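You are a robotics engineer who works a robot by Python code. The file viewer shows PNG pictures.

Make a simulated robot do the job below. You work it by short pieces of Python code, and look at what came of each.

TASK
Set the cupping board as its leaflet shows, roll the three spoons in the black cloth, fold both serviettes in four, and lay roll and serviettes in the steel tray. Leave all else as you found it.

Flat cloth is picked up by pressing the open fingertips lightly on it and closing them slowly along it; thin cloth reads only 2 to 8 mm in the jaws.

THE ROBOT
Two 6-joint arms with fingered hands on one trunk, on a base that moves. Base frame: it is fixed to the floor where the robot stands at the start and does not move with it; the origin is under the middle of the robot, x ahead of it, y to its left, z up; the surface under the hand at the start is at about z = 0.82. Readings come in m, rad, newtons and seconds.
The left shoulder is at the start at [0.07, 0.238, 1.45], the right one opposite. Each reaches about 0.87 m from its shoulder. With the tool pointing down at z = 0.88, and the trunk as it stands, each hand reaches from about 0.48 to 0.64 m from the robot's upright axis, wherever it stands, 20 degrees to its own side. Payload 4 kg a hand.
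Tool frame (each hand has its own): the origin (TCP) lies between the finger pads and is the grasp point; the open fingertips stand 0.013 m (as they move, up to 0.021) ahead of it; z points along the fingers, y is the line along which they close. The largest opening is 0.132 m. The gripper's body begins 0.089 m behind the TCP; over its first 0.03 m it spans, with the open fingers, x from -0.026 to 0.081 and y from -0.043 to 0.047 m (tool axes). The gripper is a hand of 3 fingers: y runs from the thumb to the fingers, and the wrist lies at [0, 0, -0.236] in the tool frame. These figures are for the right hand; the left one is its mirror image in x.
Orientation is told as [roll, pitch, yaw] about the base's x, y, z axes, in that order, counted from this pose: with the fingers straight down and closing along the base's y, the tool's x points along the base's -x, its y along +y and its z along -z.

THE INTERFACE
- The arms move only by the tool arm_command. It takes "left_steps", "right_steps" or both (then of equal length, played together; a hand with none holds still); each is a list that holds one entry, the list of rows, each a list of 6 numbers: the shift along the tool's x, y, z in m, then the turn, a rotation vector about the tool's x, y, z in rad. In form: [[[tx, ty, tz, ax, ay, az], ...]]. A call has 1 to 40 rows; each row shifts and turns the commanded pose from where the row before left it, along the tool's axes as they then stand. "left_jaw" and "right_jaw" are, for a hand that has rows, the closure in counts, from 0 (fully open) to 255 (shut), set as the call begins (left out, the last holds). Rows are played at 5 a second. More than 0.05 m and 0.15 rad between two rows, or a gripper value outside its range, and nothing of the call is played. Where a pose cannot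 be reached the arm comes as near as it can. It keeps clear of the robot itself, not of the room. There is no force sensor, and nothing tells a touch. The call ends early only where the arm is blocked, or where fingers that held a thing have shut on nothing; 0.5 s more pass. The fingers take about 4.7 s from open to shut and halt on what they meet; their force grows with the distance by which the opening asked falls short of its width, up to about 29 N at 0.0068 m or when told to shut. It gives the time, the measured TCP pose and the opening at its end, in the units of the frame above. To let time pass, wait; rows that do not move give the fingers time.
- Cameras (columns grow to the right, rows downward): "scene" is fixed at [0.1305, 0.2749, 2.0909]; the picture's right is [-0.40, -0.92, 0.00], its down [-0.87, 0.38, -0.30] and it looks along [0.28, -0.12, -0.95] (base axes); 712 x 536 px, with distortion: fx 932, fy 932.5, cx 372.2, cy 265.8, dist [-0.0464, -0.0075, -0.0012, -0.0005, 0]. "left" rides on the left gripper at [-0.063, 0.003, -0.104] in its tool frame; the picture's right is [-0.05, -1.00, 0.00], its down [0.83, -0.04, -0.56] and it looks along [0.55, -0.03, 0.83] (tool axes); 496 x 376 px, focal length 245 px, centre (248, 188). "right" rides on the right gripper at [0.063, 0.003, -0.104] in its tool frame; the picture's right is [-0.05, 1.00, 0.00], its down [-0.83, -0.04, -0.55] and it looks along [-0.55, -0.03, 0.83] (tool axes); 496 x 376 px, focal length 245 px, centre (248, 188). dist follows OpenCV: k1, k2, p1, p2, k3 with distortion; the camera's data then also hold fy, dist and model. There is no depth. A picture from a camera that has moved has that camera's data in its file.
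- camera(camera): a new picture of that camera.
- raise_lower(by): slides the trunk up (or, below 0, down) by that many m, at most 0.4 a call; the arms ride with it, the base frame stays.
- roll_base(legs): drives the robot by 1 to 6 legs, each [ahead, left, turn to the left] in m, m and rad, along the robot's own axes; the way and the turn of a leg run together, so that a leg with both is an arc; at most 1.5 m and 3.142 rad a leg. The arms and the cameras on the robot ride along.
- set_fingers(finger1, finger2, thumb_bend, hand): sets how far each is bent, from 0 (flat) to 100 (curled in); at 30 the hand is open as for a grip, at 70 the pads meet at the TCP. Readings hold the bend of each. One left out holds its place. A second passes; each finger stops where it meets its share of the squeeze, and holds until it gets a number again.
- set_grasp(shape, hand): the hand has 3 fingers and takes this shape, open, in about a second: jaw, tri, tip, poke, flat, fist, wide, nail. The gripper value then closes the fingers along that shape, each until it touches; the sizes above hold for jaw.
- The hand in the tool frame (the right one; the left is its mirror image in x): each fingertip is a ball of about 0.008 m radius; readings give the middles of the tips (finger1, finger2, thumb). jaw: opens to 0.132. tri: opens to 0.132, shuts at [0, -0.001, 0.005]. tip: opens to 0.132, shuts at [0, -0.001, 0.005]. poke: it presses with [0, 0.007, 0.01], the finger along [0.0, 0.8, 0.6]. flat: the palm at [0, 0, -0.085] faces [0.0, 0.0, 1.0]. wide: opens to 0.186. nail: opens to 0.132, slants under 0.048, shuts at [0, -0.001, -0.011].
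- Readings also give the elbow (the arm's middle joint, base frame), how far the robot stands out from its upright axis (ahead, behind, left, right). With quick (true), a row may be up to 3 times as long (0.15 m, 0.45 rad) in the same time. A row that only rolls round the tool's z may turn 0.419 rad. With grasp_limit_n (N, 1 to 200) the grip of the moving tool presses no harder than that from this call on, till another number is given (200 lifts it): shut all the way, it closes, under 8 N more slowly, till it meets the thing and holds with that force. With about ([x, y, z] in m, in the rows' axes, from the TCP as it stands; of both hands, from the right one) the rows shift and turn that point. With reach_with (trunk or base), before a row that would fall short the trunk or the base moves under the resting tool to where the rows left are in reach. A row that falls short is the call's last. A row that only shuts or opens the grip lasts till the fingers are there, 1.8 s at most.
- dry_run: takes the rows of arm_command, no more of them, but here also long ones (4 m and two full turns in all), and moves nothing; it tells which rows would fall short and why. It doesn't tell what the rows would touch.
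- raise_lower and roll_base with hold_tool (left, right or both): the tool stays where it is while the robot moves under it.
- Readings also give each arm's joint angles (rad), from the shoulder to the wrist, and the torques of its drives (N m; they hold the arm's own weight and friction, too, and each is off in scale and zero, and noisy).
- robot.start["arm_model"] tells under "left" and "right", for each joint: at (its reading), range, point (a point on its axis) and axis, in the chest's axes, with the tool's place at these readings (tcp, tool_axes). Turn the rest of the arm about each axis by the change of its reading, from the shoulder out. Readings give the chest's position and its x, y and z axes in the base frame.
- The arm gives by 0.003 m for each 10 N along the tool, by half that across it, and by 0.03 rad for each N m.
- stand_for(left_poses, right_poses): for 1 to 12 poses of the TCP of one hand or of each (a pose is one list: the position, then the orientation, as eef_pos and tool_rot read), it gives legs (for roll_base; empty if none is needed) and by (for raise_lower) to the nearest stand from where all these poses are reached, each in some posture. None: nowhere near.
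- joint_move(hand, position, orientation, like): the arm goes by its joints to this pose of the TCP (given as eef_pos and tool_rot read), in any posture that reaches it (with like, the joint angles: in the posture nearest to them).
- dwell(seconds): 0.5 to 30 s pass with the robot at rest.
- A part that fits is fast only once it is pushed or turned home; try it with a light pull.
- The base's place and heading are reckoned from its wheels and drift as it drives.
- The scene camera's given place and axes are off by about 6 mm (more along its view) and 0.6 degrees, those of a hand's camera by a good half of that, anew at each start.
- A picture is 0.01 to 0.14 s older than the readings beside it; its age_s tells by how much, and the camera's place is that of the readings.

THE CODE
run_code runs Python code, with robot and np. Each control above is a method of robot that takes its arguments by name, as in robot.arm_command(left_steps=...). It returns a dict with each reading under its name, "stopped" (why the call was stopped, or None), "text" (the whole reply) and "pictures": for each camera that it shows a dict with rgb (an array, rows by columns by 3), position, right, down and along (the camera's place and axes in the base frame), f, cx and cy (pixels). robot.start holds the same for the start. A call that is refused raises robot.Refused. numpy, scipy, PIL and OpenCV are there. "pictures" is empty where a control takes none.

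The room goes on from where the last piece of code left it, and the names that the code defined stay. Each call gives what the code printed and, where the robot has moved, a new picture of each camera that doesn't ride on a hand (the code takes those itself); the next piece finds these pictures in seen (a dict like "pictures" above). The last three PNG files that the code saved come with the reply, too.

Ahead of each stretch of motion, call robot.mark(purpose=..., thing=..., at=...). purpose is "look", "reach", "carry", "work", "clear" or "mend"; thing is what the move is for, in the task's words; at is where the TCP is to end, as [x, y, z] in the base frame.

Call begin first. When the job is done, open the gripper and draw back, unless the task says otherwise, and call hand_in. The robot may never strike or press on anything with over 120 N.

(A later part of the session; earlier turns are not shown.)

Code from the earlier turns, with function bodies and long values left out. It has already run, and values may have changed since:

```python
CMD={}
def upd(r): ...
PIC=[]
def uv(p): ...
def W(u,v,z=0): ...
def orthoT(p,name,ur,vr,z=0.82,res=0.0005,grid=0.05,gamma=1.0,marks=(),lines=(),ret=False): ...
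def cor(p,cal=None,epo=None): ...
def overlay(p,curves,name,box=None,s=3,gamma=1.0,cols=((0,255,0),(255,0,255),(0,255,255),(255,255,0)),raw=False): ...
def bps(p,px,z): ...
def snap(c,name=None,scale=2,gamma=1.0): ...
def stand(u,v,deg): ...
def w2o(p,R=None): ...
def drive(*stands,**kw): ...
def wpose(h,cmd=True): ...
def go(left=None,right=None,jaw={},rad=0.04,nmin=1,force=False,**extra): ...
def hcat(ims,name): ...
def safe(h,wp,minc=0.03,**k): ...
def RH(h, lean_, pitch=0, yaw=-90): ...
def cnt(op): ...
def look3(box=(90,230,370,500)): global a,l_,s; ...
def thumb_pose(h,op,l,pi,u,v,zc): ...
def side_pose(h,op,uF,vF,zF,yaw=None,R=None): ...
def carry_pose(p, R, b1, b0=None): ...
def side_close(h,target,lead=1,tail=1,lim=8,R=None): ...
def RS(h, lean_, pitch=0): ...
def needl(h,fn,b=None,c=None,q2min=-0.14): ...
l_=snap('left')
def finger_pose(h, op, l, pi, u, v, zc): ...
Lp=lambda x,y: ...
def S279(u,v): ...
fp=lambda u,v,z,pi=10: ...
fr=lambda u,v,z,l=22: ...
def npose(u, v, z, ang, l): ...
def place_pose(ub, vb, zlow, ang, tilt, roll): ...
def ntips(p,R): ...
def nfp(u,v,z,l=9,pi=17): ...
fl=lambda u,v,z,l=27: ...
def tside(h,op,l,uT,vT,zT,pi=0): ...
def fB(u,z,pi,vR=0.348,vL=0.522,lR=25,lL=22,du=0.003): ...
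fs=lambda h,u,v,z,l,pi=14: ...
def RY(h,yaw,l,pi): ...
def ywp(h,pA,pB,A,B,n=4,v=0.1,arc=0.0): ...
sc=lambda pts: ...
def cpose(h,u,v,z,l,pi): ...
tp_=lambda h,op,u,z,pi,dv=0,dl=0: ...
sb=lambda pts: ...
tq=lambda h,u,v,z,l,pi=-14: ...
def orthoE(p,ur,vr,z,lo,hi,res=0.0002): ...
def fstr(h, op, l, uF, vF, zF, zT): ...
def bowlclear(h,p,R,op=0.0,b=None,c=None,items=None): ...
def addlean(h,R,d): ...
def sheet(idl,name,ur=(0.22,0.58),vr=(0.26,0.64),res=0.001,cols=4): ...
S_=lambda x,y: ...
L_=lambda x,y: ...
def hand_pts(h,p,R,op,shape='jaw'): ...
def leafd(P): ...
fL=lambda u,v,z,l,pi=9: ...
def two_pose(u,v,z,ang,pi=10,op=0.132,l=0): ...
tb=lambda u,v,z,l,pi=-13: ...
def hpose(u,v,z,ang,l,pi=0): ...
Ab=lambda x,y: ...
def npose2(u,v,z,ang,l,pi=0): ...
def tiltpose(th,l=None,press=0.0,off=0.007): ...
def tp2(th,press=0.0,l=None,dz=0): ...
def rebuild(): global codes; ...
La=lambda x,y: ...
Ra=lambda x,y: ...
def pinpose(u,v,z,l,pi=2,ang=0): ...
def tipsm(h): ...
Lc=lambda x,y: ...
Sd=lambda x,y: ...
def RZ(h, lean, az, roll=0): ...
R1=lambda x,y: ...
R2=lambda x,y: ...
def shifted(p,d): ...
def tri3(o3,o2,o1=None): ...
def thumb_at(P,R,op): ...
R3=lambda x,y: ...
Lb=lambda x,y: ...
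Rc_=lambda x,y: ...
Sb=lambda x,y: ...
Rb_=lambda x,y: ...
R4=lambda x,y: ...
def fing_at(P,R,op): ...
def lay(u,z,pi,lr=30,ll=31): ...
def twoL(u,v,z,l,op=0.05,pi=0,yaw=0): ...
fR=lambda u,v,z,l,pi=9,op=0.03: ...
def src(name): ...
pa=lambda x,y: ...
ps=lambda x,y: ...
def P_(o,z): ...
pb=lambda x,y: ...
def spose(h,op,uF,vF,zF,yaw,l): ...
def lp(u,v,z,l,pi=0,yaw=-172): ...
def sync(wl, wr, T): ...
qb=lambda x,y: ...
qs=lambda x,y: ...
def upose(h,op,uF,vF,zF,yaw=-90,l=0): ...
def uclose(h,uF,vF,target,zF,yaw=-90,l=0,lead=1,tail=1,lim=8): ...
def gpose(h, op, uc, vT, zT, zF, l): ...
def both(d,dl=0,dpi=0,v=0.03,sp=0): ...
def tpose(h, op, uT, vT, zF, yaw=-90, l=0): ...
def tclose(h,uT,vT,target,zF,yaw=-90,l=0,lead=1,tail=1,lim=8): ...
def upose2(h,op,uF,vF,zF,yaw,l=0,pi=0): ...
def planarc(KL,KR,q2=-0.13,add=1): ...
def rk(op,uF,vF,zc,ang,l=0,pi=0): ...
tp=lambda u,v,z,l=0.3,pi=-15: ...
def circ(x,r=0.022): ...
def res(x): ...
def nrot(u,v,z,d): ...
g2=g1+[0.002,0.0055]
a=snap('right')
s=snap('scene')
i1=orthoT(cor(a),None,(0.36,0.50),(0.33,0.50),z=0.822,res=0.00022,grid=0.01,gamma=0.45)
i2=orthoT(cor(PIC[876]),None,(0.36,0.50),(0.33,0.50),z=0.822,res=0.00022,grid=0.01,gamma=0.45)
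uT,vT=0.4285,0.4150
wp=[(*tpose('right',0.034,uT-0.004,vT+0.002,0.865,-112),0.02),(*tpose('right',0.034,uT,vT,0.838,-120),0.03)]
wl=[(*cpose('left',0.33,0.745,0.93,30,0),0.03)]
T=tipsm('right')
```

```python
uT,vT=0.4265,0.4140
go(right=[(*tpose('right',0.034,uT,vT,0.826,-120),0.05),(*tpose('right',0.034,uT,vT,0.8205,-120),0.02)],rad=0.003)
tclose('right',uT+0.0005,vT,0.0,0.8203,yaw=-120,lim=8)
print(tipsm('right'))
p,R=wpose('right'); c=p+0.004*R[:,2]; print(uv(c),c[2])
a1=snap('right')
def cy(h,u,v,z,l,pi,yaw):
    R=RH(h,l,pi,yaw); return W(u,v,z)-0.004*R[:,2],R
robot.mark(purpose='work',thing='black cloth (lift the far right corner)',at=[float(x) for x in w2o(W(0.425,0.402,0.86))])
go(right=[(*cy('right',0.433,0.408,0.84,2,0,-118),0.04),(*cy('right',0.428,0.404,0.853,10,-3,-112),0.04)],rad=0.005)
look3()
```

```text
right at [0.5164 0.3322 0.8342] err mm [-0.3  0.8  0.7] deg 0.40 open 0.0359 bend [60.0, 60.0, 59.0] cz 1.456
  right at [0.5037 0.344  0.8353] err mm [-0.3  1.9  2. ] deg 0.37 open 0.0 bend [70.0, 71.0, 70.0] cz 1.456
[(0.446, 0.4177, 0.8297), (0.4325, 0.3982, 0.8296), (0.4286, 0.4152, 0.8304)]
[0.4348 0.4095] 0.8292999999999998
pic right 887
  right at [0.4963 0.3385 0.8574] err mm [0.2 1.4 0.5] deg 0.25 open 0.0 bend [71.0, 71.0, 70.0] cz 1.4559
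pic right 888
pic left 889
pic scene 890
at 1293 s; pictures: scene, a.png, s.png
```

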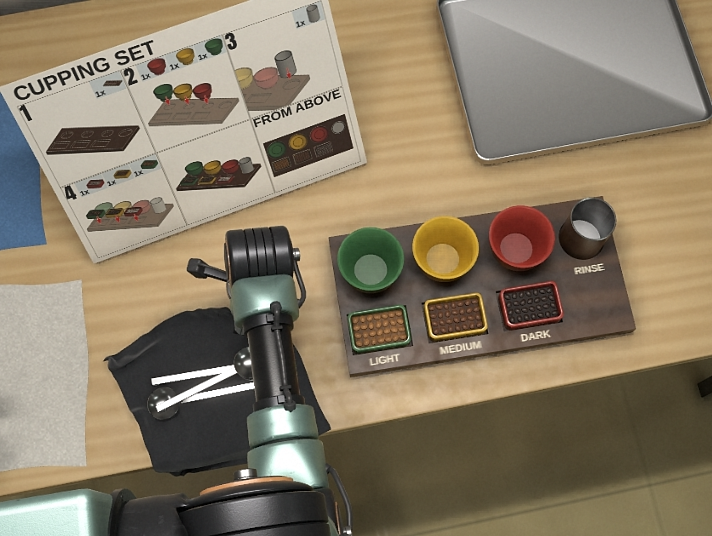

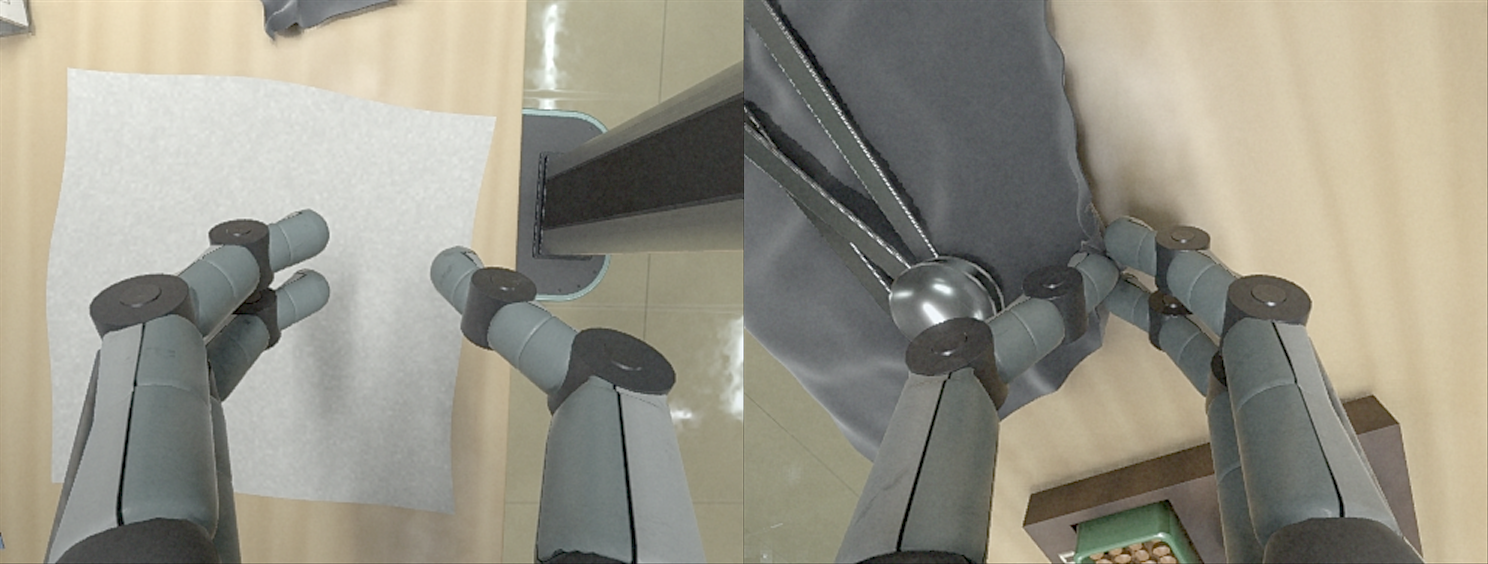

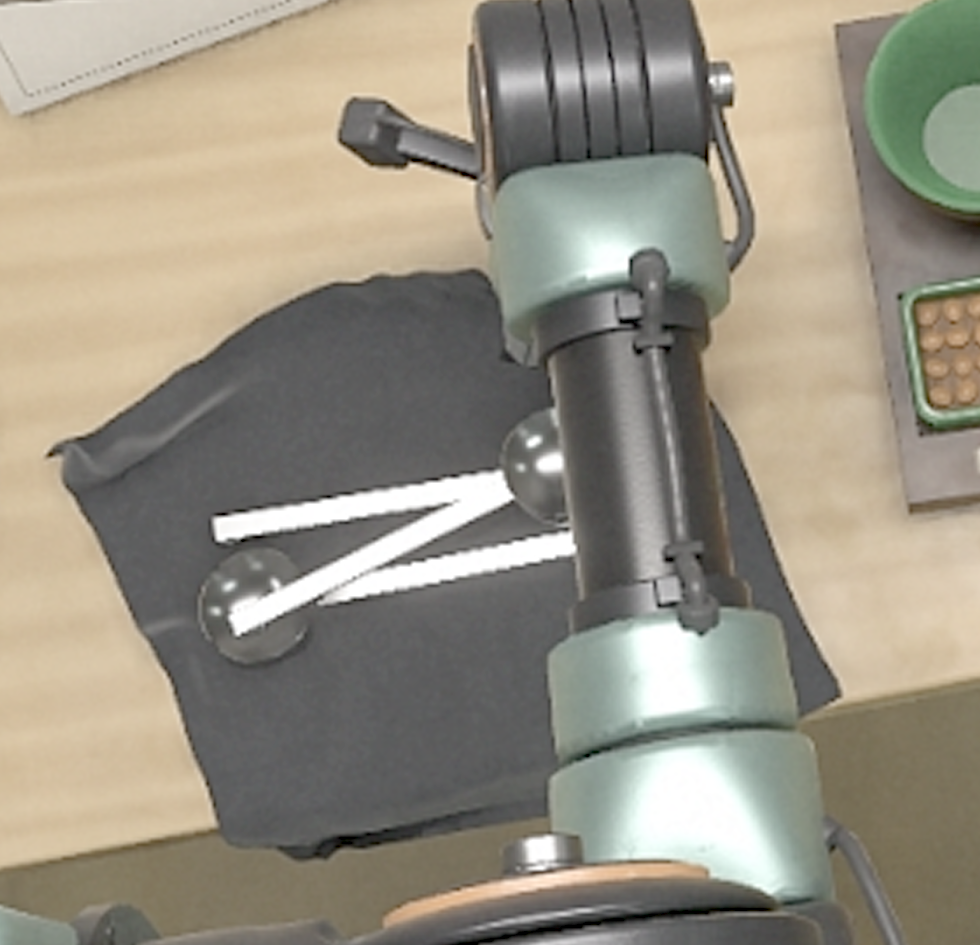

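```python
bT=stand(0.01,0.418,0)
fr=lambda l:cy('right',0.424,0.402,0.856,l,-8,-100)
l=needl('right',fr,b=bT,q2min=-0.11); print(l,bowlclear('right',*fr(l),0.0),hand_pts('right',*fr(l),0.0)[:,2].min())
wp=[(*fr(l),0.02)]
safe('right',wp,op=0.0)
go(right=wp,nmin=8)
robot.mark(purpose='reach',thing='spoon 3 and the far left corner of the black cloth',at=[float(x) for x in w2o(W(0.33,0.57,0.85))])
drive(bT,hold_tool='right')
look3(); print(uv(wpose('right',False)[0]),uv(wpose('left')[0]))
orthoT(cor(l_),'b.png',(0.24,0.46),(0.44,0.68),z=0.828,res=0.00025,grid=0.01,gamma=0.45)
```

```text
46.5 (0.026, 'hand') 0.8466381086473853
right rows 8 margin 0.22 leaflet (0.105, 'f1', [0.424, 0.399])
  right at [0.491  0.3339 0.8586] err mm [-0.3  0.2 -0.1] deg 0.17 open 0.0 bend [71.0, 71.0, 70.0] cz 1.4559
legs [[-0.    -0.189  0.002]] stopped None now [0.0115 0.4183] deg -0.1 ep 40 t 1299.2
pic right 891
pic left 892
pic scene 893
[0.4223 0.4004] [0.3284 0.5597]
at 1299 s; pictures: scene, a.png, s.png, b.png
```

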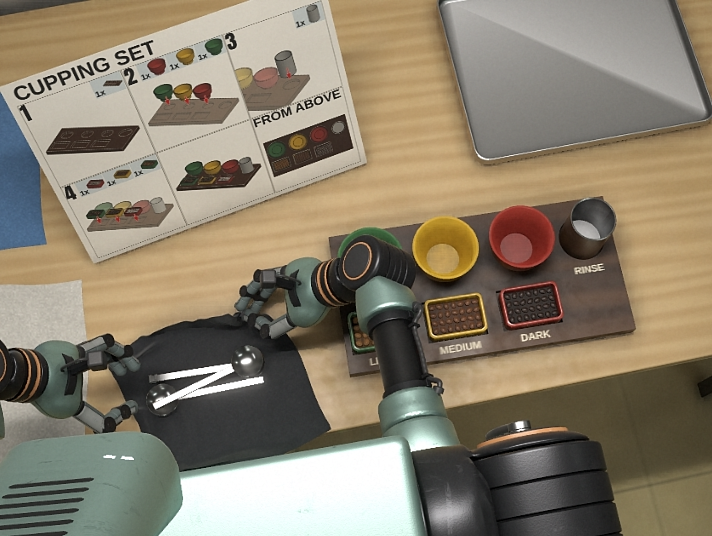

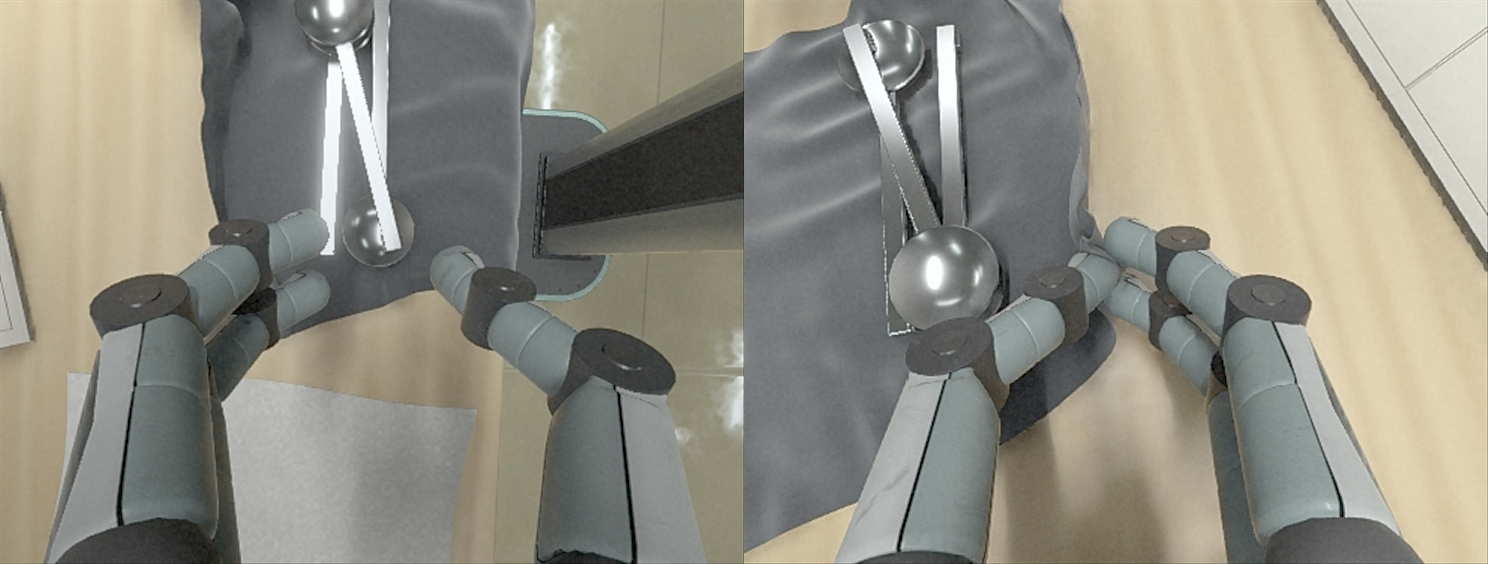

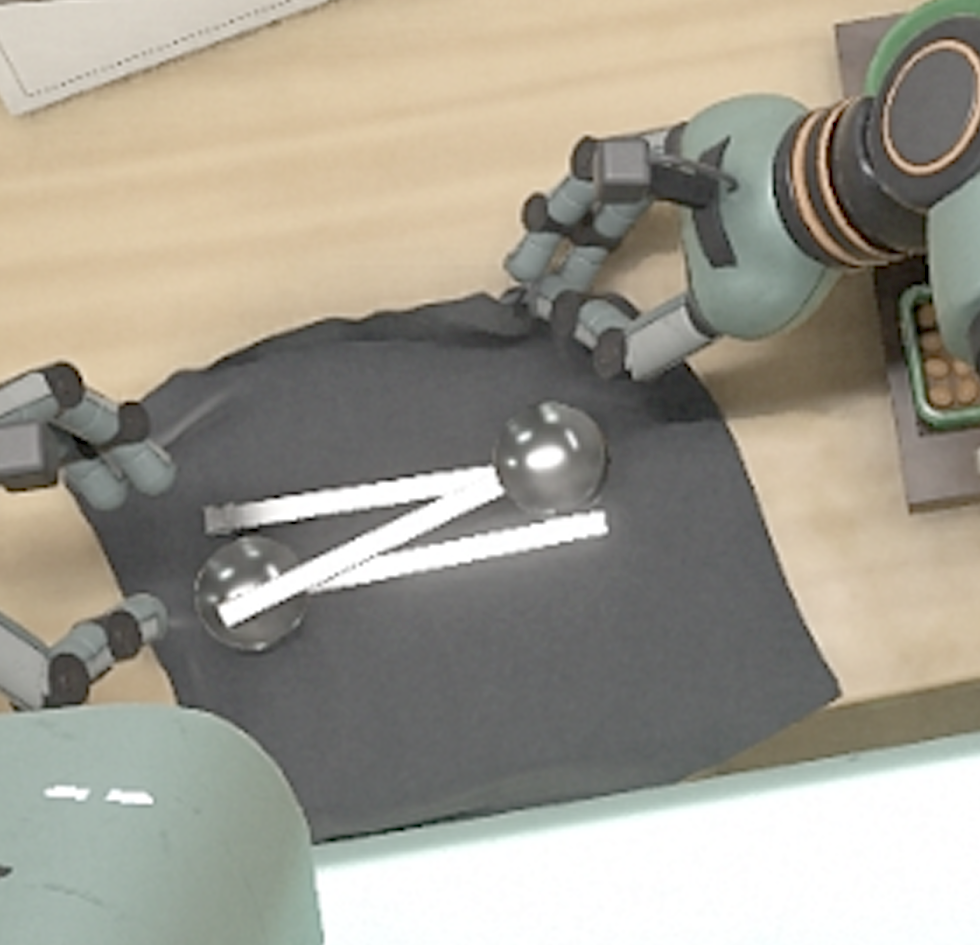

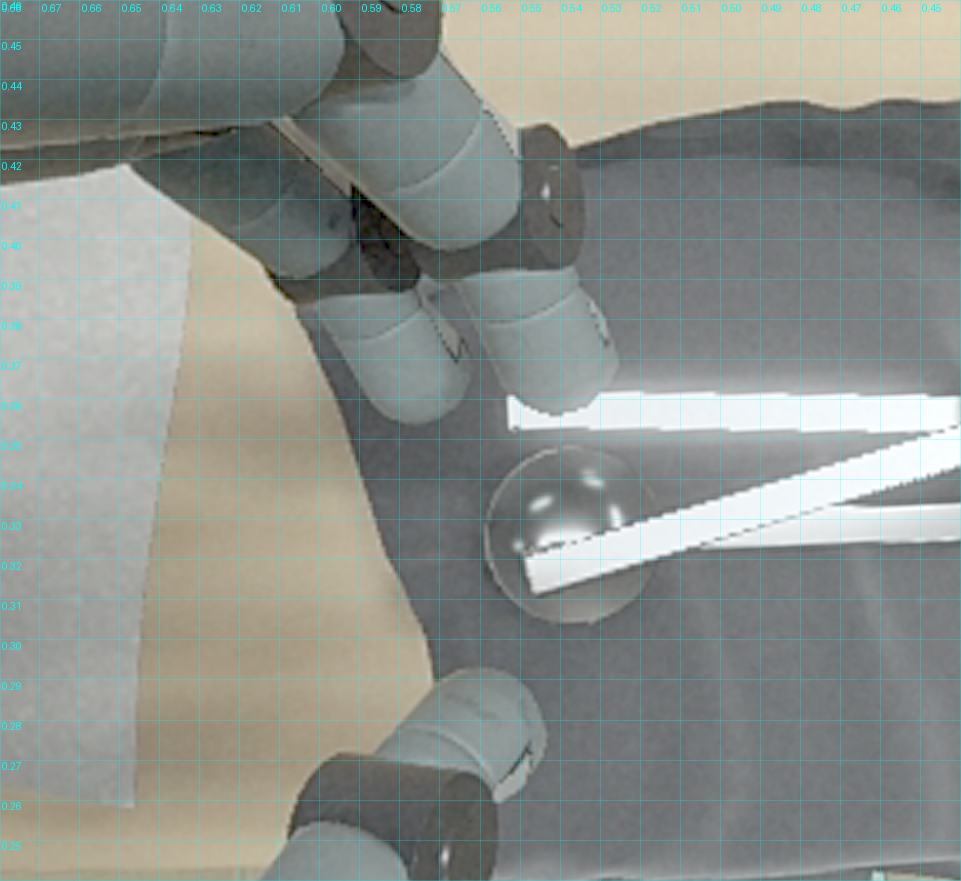

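```python
tl=lambda u,v,z,l: thumb_pose('left',0.0352,l,-18,u,v,z)
l=needl('left',lambda l:tl(0.3195,0.549,0.8385,l),q2min=-0.13); print(l)
robot.mark(purpose='work',thing='spoons (centre them on the black cloth)',at=[float(x) for x in w2o(tl(0.3195,0.549,0.8385,l)[0])])
wp=[(*tl(0.315,0.574,0.86,l+3),0.12),(*tl(0.3165,0.572,0.8385,l),0.05),(*tl(0.3195,0.549,0.838,l),0.025)]
safe('left',wp,op=0.035,rad=0.003)
go(left=wp,rad=0.003)
l1=snap('left')
robot.mark(purpose='reach',thing='black cloth (far left corner)',at=[float(x) for x in w2o(W(0.39,0.60,0.83))])
wp=[(*tl(0.3185,0.558,0.846,l),0.05),(*tl(0.335,0.58,0.866,l-4),0.10),(*tpose('left',0.035,0.368,0.596,0.846,-72,1),0.10)]
safe('left',wp,op=0.035,rad=0.006)
go(left=wp,rad=0.006)
look3(); T=tipsm('left'); print(T)
orthoT(cor(l_),'b.png',(0.28,0.46),(0.48,0.68),z=0.824,res=0.0002,grid=0.01,gamma=0.45,marks=[t[:2] for t in T])
```

```text
17.5
left rows 11 margin 0.05 leaflet (0.157, 'f1', [0.341, 0.569])
  left at [0.4373 0.4955 0.8504] err mm [ 0.3 -0.4  0.4] deg 0.37 open 0.0352 bend [60.0, 60.0, 59.0] cz 1.4559
pic left 894
left rows 9 margin 0.03 leaflet (0.097, 'f1', [0.393, 0.604])
  left at [0.4943 0.5406 0.8593] err mm [-0.5 -0.4  0.2] deg 0.30 open 0.0352 bend [60.0, 60.0, 59.0] cz 1.4559
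pic right 895
pic left 896
pic scene 897
[(0.4202, 0.6003, 0.8548), (0.4123, 0.6227, 0.8542), (0.3675, 0.5948, 0.8549)]
at 1306 s; pictures: scene, a.png, s.png, b.png
```

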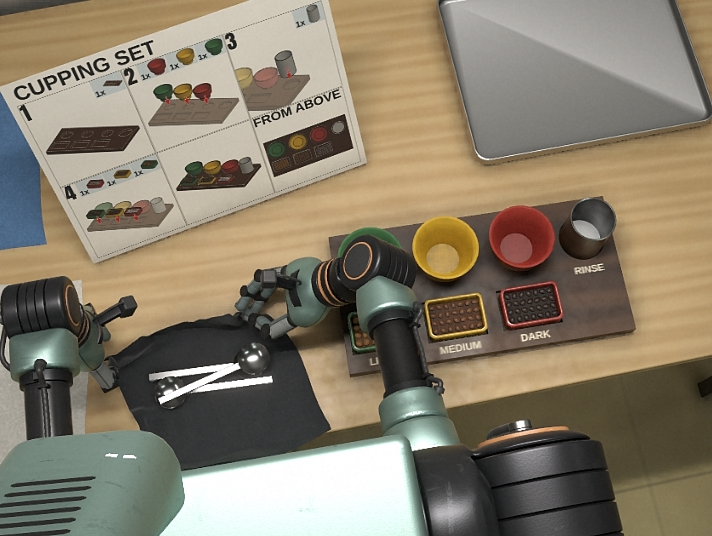

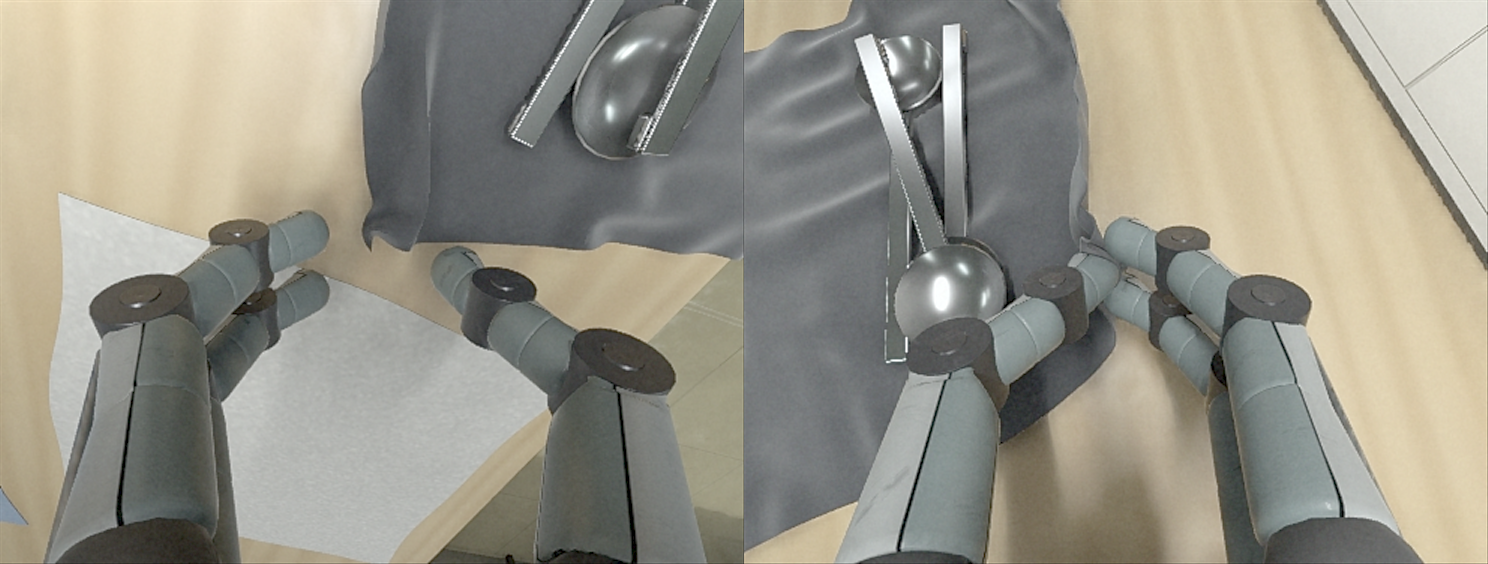

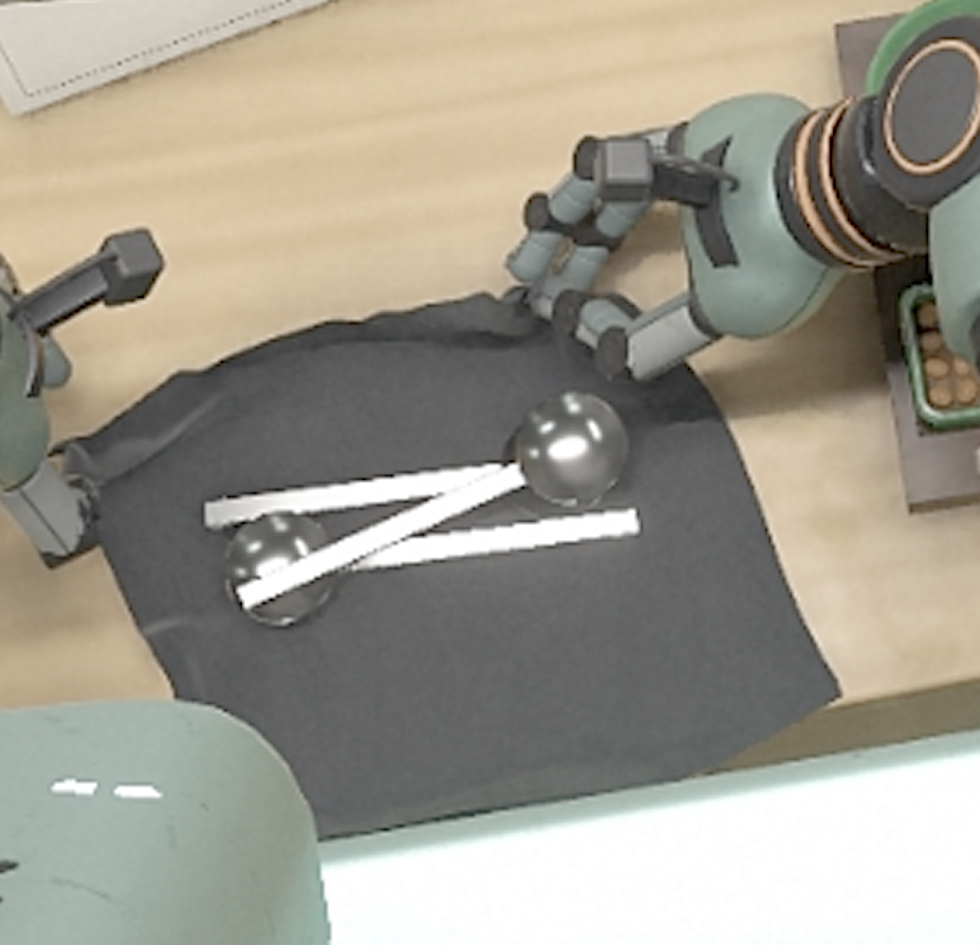

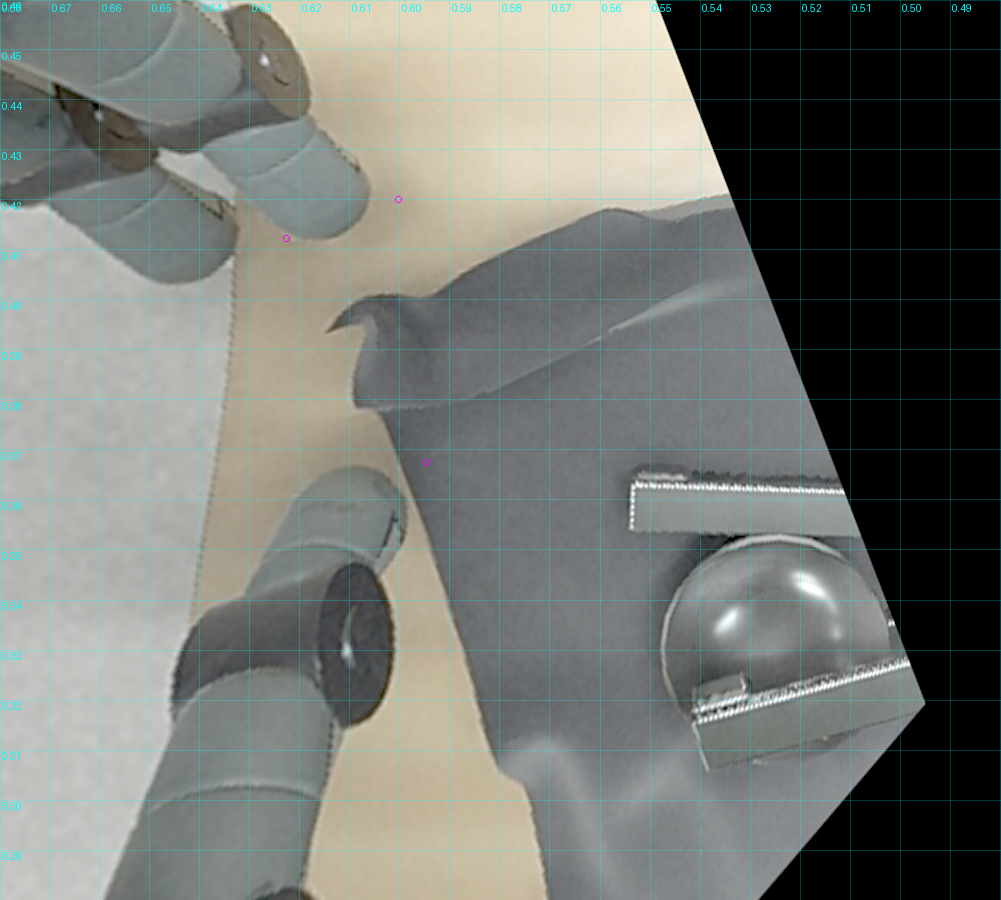

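```python
uT,vT=0.378,0.5895
l=needl('left',lambda l:tpose('left',0.0,uT,vT,0.8205,-74,l),q2min=-0.155); print(l)
go(left=[(*tpose('left',0.035,uT,vT,0.832,-74,l),0.05),(*tpose('left',0.035,uT,vT,0.8210,-74,l),0.025)],rad=0.003)
l1=snap('left'); print(tipsm('left'))
tclose('left',uT+0.0005,vT,0.0,0.8205,yaw=-74,l=l,lim=8)
print(tipsm('left'))
p,R=wpose('left'); c=p+0.004*R[:,2]; print(uv(c),c[2])
l2=snap('left')
robot.mark(purpose='work',thing='black cloth (draw it straight and onto the table)',at=[float(x) for x in w2o(W(0.48,0.585,0.84))])
go(left=[(*cy('left',0.388,0.592,0.838,l+2,-2,-74),0.03),(*cy('left',0.398,0.594,0.845,l+4,-5,-76),0.03)],rad=0.004)
look3(); hcat([overlay(k,[],None,s=1.5,gamma=0.55) for k in (l1,l2)],'b.png')
```

```text
2.5
  left at [0.5041 0.5319 0.8355] err mm [ 0.3 -0.3  1.2] deg 0.30 open 0.0352 bend [60.0, 60.0, 59.0] cz 1.456
pic left 898
[(0.4311, 0.5922, 0.8311), (0.424, 0.6149, 0.83), (0.3783, 0.5886, 0.8313)]
  left at [0.4861 0.5295 0.8359] err mm [-0.8 -0.6  2.3] deg 0.28 open 0.0 bend [71.0, 68.0, 70.0] cz 1.456
[(0.3945, 0.5804, 0.83), (0.394, 0.6055, 0.8292), (0.3814, 0.589, 0.8304)]
[0.3872 0.592 ] 0.8295952332823475
pic left 899
  left at [0.498  0.5303 0.849 ] err mm [ 0.4 -0.3  0. ] deg 0.14 open 0.0 bend [73.0, 71.0, 70.0] cz 1.4559
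pic right 900
pic left 901
pic scene 902
at 1313 s; pictures: scene, a.png, s.png, b.png
```

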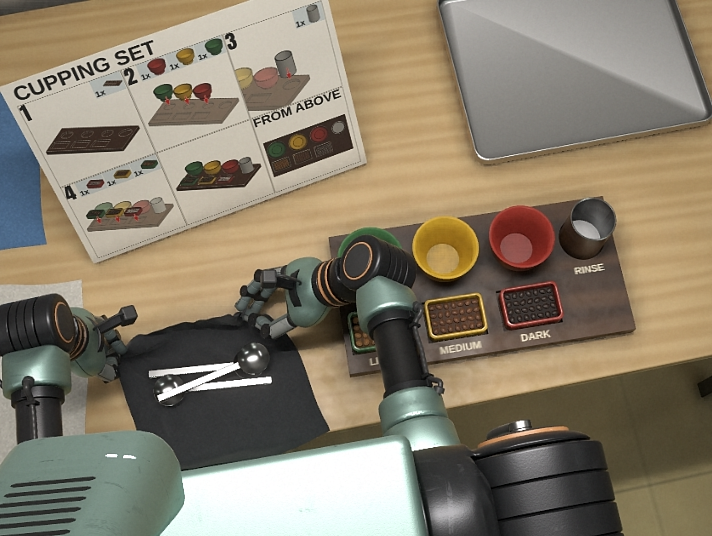

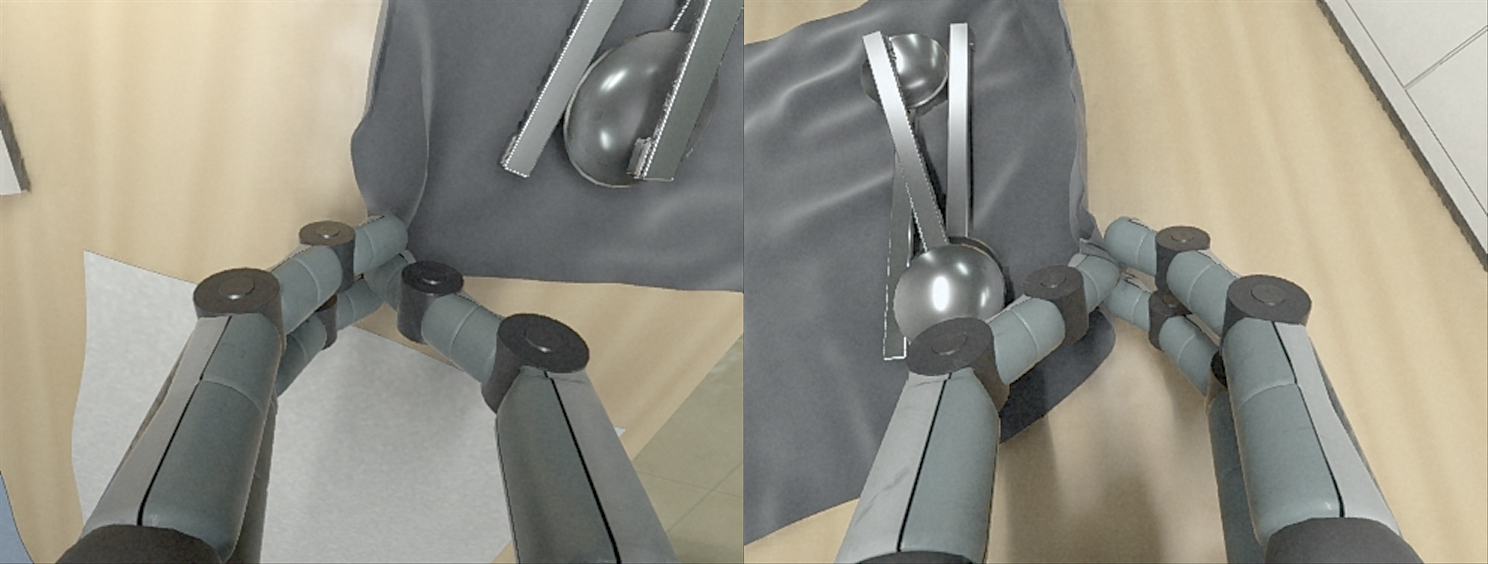

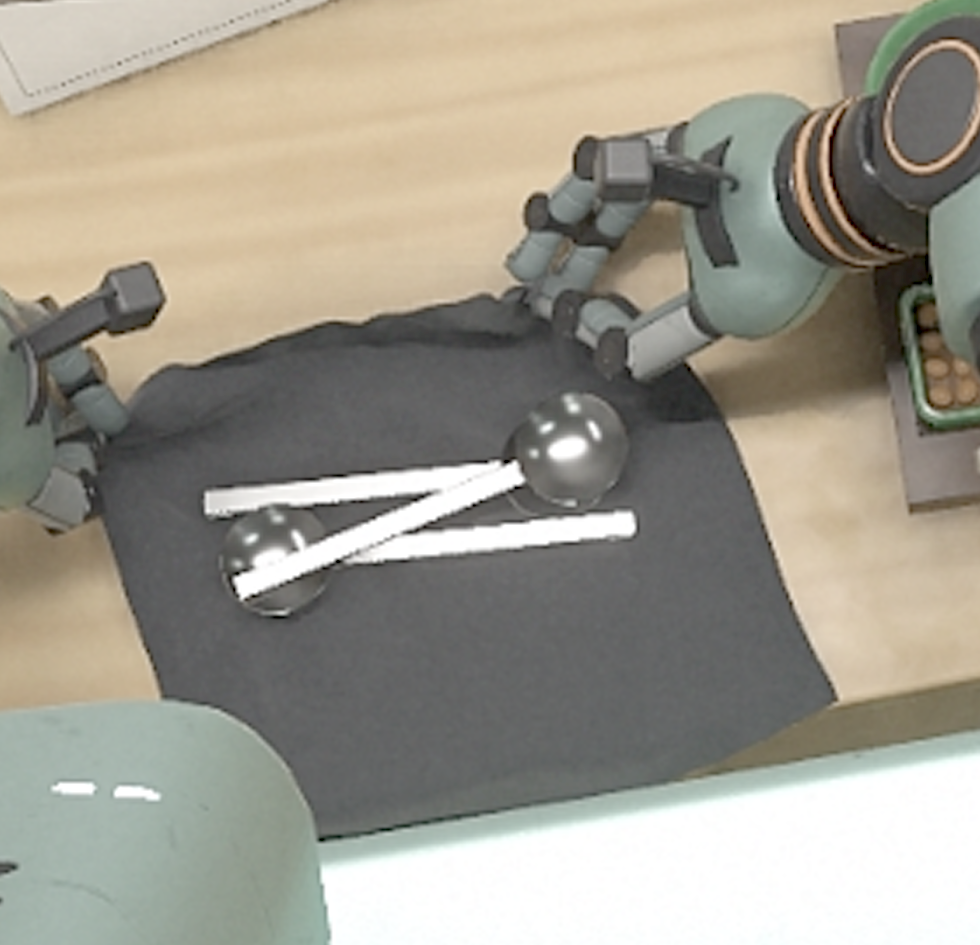

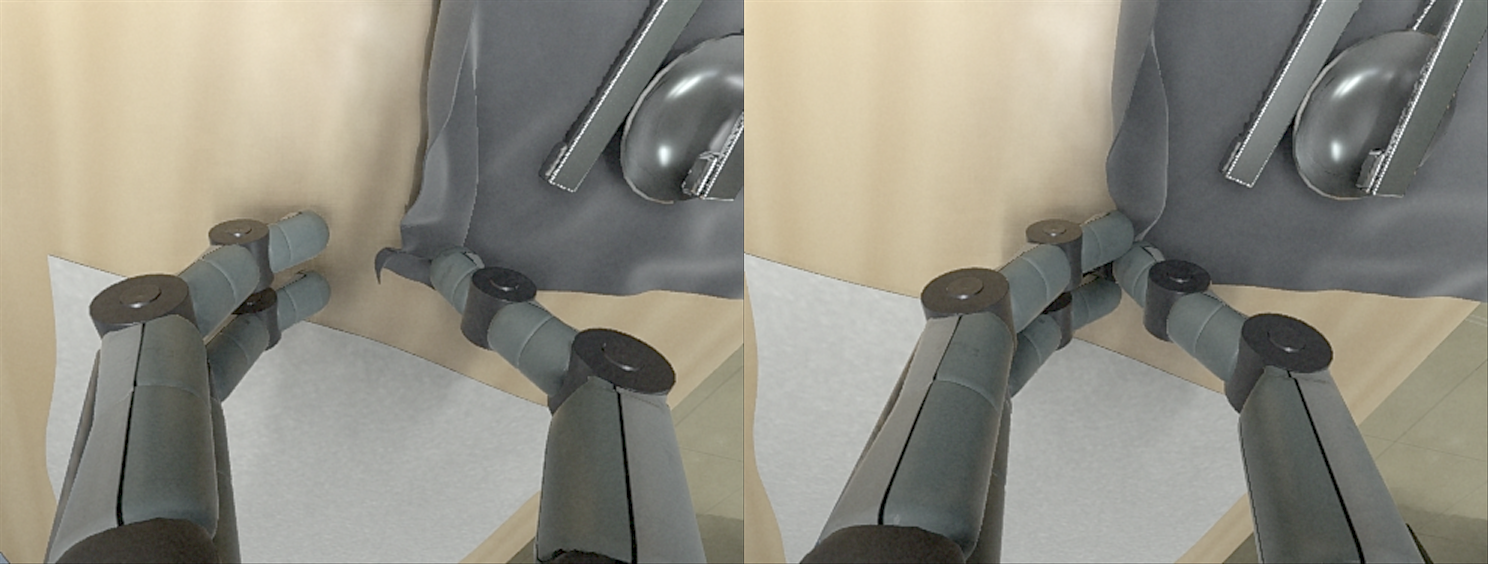

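```python
KL=[(0.425,0.594,0.841,-12,-80),(0.450,0.591,0.839,-18,-85),(0.473,0.587,0.839,-22,-90)]
KR=[(0.440,0.396,0.848,-10,-98),(0.458,0.391,0.843,-14,-94),(0.474,0.387,0.843,-16,-90)]
wl=[];wr=[]
for kl,kr in zip(KL,KR):
    l=needl('left',lambda l:cy('left',*kl[:3],l,*kl[3:]),q2min=-0.13)+1; r_=needl('right',lambda l:cy('right',*kr[:3],l,*kr[3:]),q2min=-0.13)+1
    wl.append(cy('left',*kl[:3],l,*kl[3:])); wr.append(cy('right',*kr[:3],r_,*kr[3:]))
    print(l,r_,round(leafd(hand_pts('left',*wl[-1],0.0))-0.011,3),bowlclear('right',*wr[-1],0.0),hand_pts('right',*wr[-1],0.0)[:,2].min().round(3),hand_pts('left',*wl[-1],0.0)[:,2].min().round(3))
src('bowlclear')
```

```text
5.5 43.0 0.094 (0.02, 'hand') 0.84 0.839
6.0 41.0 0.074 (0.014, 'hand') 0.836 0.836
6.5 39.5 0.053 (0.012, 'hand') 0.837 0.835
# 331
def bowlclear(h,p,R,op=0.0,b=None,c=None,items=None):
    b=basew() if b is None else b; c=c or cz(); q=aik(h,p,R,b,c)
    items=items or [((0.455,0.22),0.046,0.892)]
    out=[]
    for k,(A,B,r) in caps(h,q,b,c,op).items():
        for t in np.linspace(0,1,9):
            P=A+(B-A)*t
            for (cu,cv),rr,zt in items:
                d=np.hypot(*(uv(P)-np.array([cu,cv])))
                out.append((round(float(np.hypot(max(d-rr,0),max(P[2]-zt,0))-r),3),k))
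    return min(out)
at 1313 s; pictures: none, as the robot has not moved
```

```python
KL=[(0.425,0.595,0.841,-12,-80),(0.450,0.593,0.839,-18,-85),(0.476,0.590,0.839,-22,-90)]
KR=[(0.438,0.398,0.852,-10,-98),(0.454,0.395,0.849,-14,-94),(0.469,0.392,0.849,-16,-90)]
wl=[];wr=[]
for kl,kr in zip(KL,KR):
    l=needl('left',lambda l:cy('left',*kl[:3],l,*kl[3:]),q2min=-0.13)+1; r_=needl('right',lambda l:cy('right',*kr[:3],l,*kr[3:]),q2min=-0.135)+0.5
    wl.append(cy('left',*kl[:3],l,*kl[3:])); wr.append(cy('right',*kr[:3],r_,*kr[3:])); print(l,r_,bowlclear('right',*wr[-1],0.0))
wl,wr=sync(wl,wr,[0.9,0.7,0.8])
go(left=wl,right=wr,rad=0.005)
look3(); orthoT(cor(s),'b.png',(0.20,0.54),(0.28,0.66),z=0.825,res=0.0004,grid=0.02,gamma=0.6)
```

```text
5.5 42.5 (0.025, 'hand')
5.5 41.5 (0.02, 'hand')
5.5 40.0 (0.019, 'hand')
  left at [0.5721 0.5137 0.8428] err mm [-0.7 -0.4  0.1] deg 0.20 open 0.0 bend [73.0, 71.0, 70.0] cz 1.4559
  right at [0.534  0.3168 0.852 ] err mm [ 0.4 -0.   0.1] deg 0.19 open 0.0 bend [71.0, 71.0, 70.0] cz 1.4559
pic right 903
pic left 904
pic scene 905
at 1317 s; pictures: scene, a.png, s.png, b.png
```

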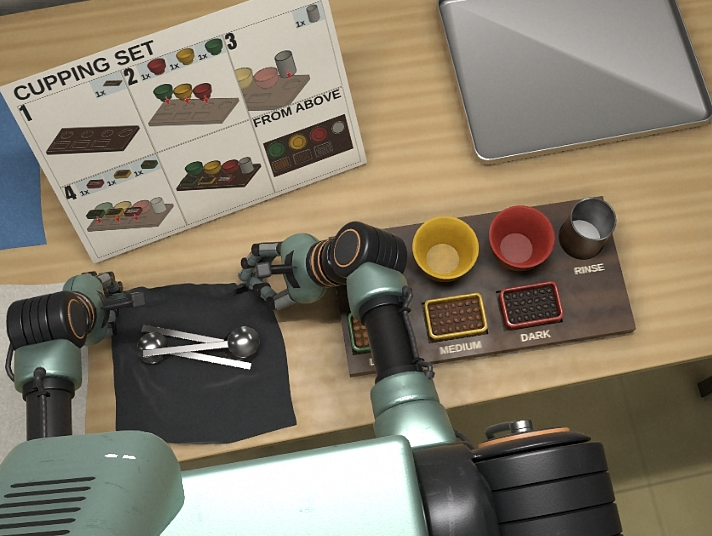

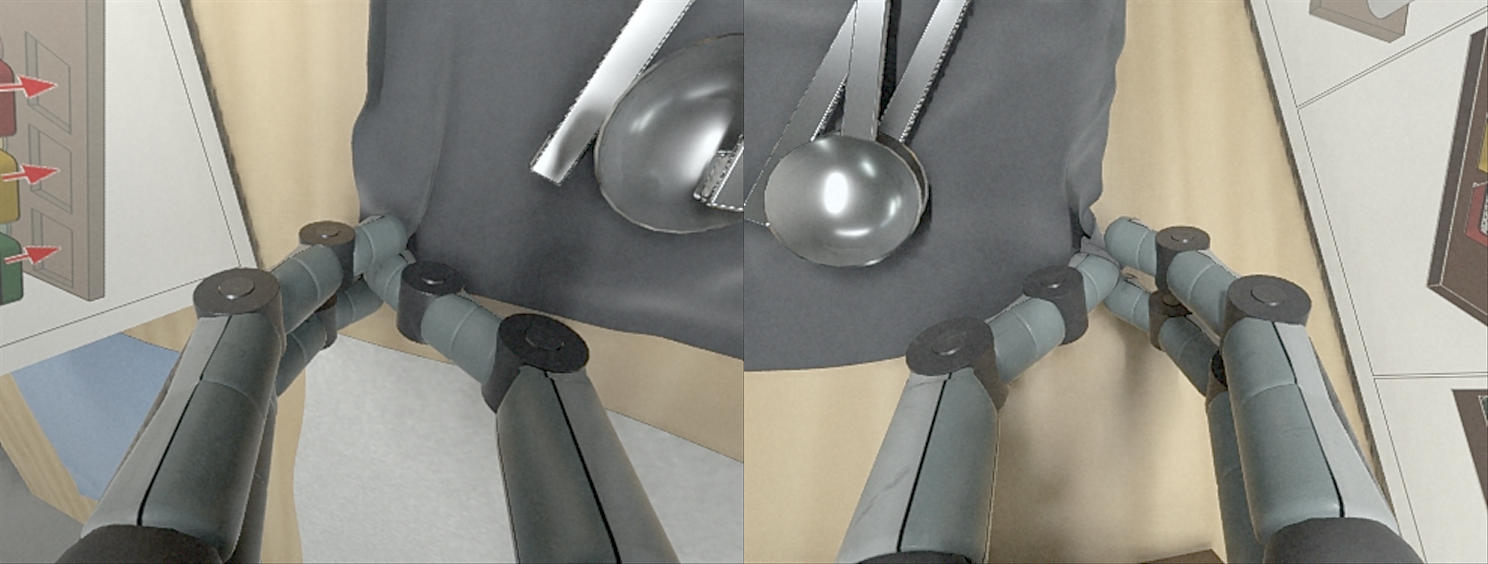

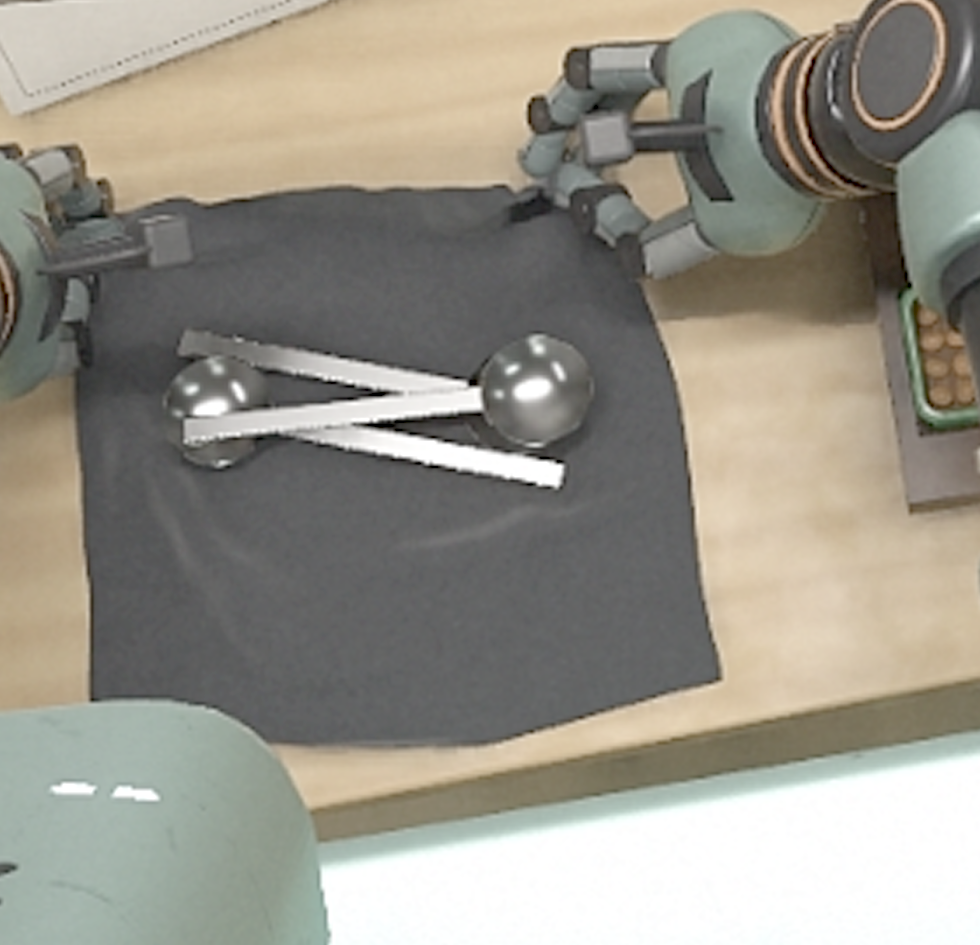

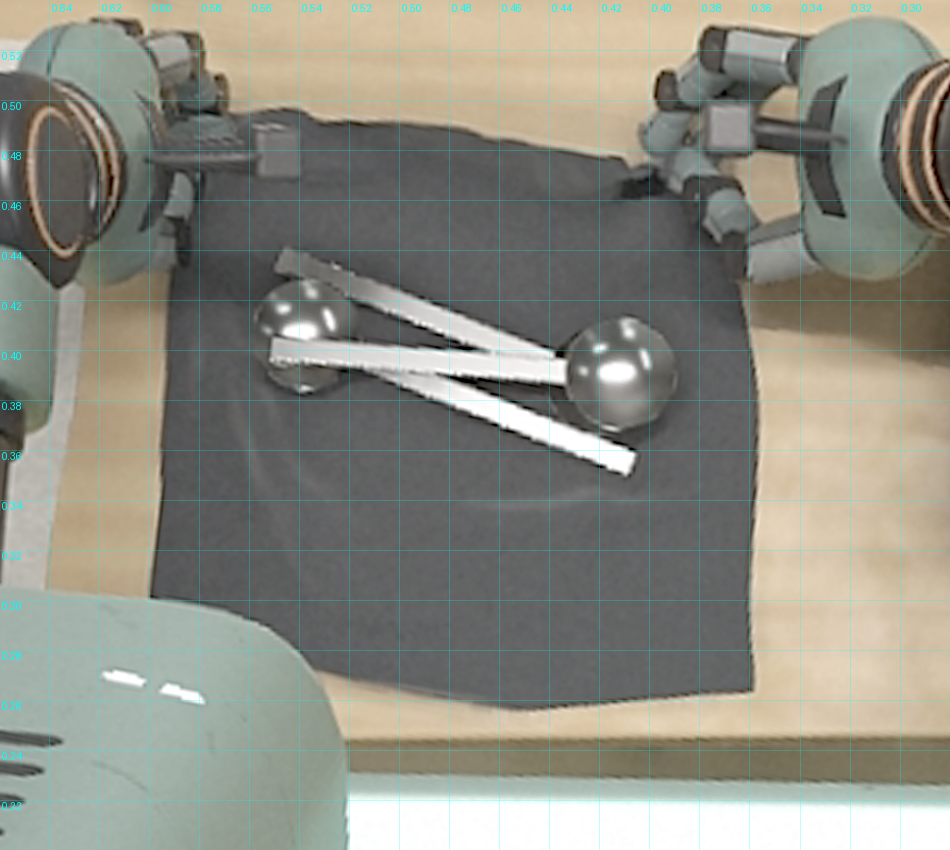

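```python
robot.mark(purpose='work',thing='black cloth (first turn over the spoons)',at=[float(x) for x in w2o(W(0.385,0.49,0.85))])
KL=[(0.463,0.590,0.854,-20),(0.441,0.590,0.862,-20),(0.417,0.590,0.857,-24),(0.400,0.590,0.847,-26)]
KR=[(0.452,0.391,0.870,-16),(0.422,0.390,0.881,-18),(0.393,0.389,0.873,-22),(0.371,0.388,0.859,-25)]
WL,WR=planarc(KL,KR)
wl=[cpose('left',*k) for k in WL]; wr=[cpose('right',*k) for k in WR]
print([bowlclear('right',*w,0.0) for w in wr],[hand_pts('left',*w,0.0)[:,2].min().round(3) for w in wl],[hand_pts('right',*w,0.0)[:,2].min().round(3) for w in wr])
wl,wr=sync(wl,wr,[0.6,0.6,0.6,0.7])
go(left=wl,right=wr,rad=0.01)
look3(); orthoT(cor(s),'b.png',(0.20,0.54),(0.28,0.66),z=0.83,res=0.0004,grid=0.02,gamma=0.5)
```

```text
[6.5, 7.5, 8.0, 8.0] [42.5, 44.0, 44.5, 44.0]
[(0.029, 'hand'), (0.042, 'hand'), (0.051, 'hand'), (0.062, 'hand')] [np.float64(0.85), np.float64(0.858), np.float64(0.853), np.float64(0.843)] [np.float64(0.864), np.float64(0.875), np.float64(0.868), np.float64(0.854)]
  left at [0.4966 0.5266 0.8503] err mm [-1.  -0.1 -0.3] deg 0.10 open 0.0 bend [73.0, 71.0, 70.0] cz 1.4559
  right at [0.4361 0.3287 0.8617] err mm [ 0.2 -0.1  0.1] deg 0.21 open 0.0 bend [71.0, 71.0, 70.0] cz 1.4559
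pic right 906
pic left 907
pic scene 908
at 1320 s; pictures: scene, a.png, s.png, b.png
```

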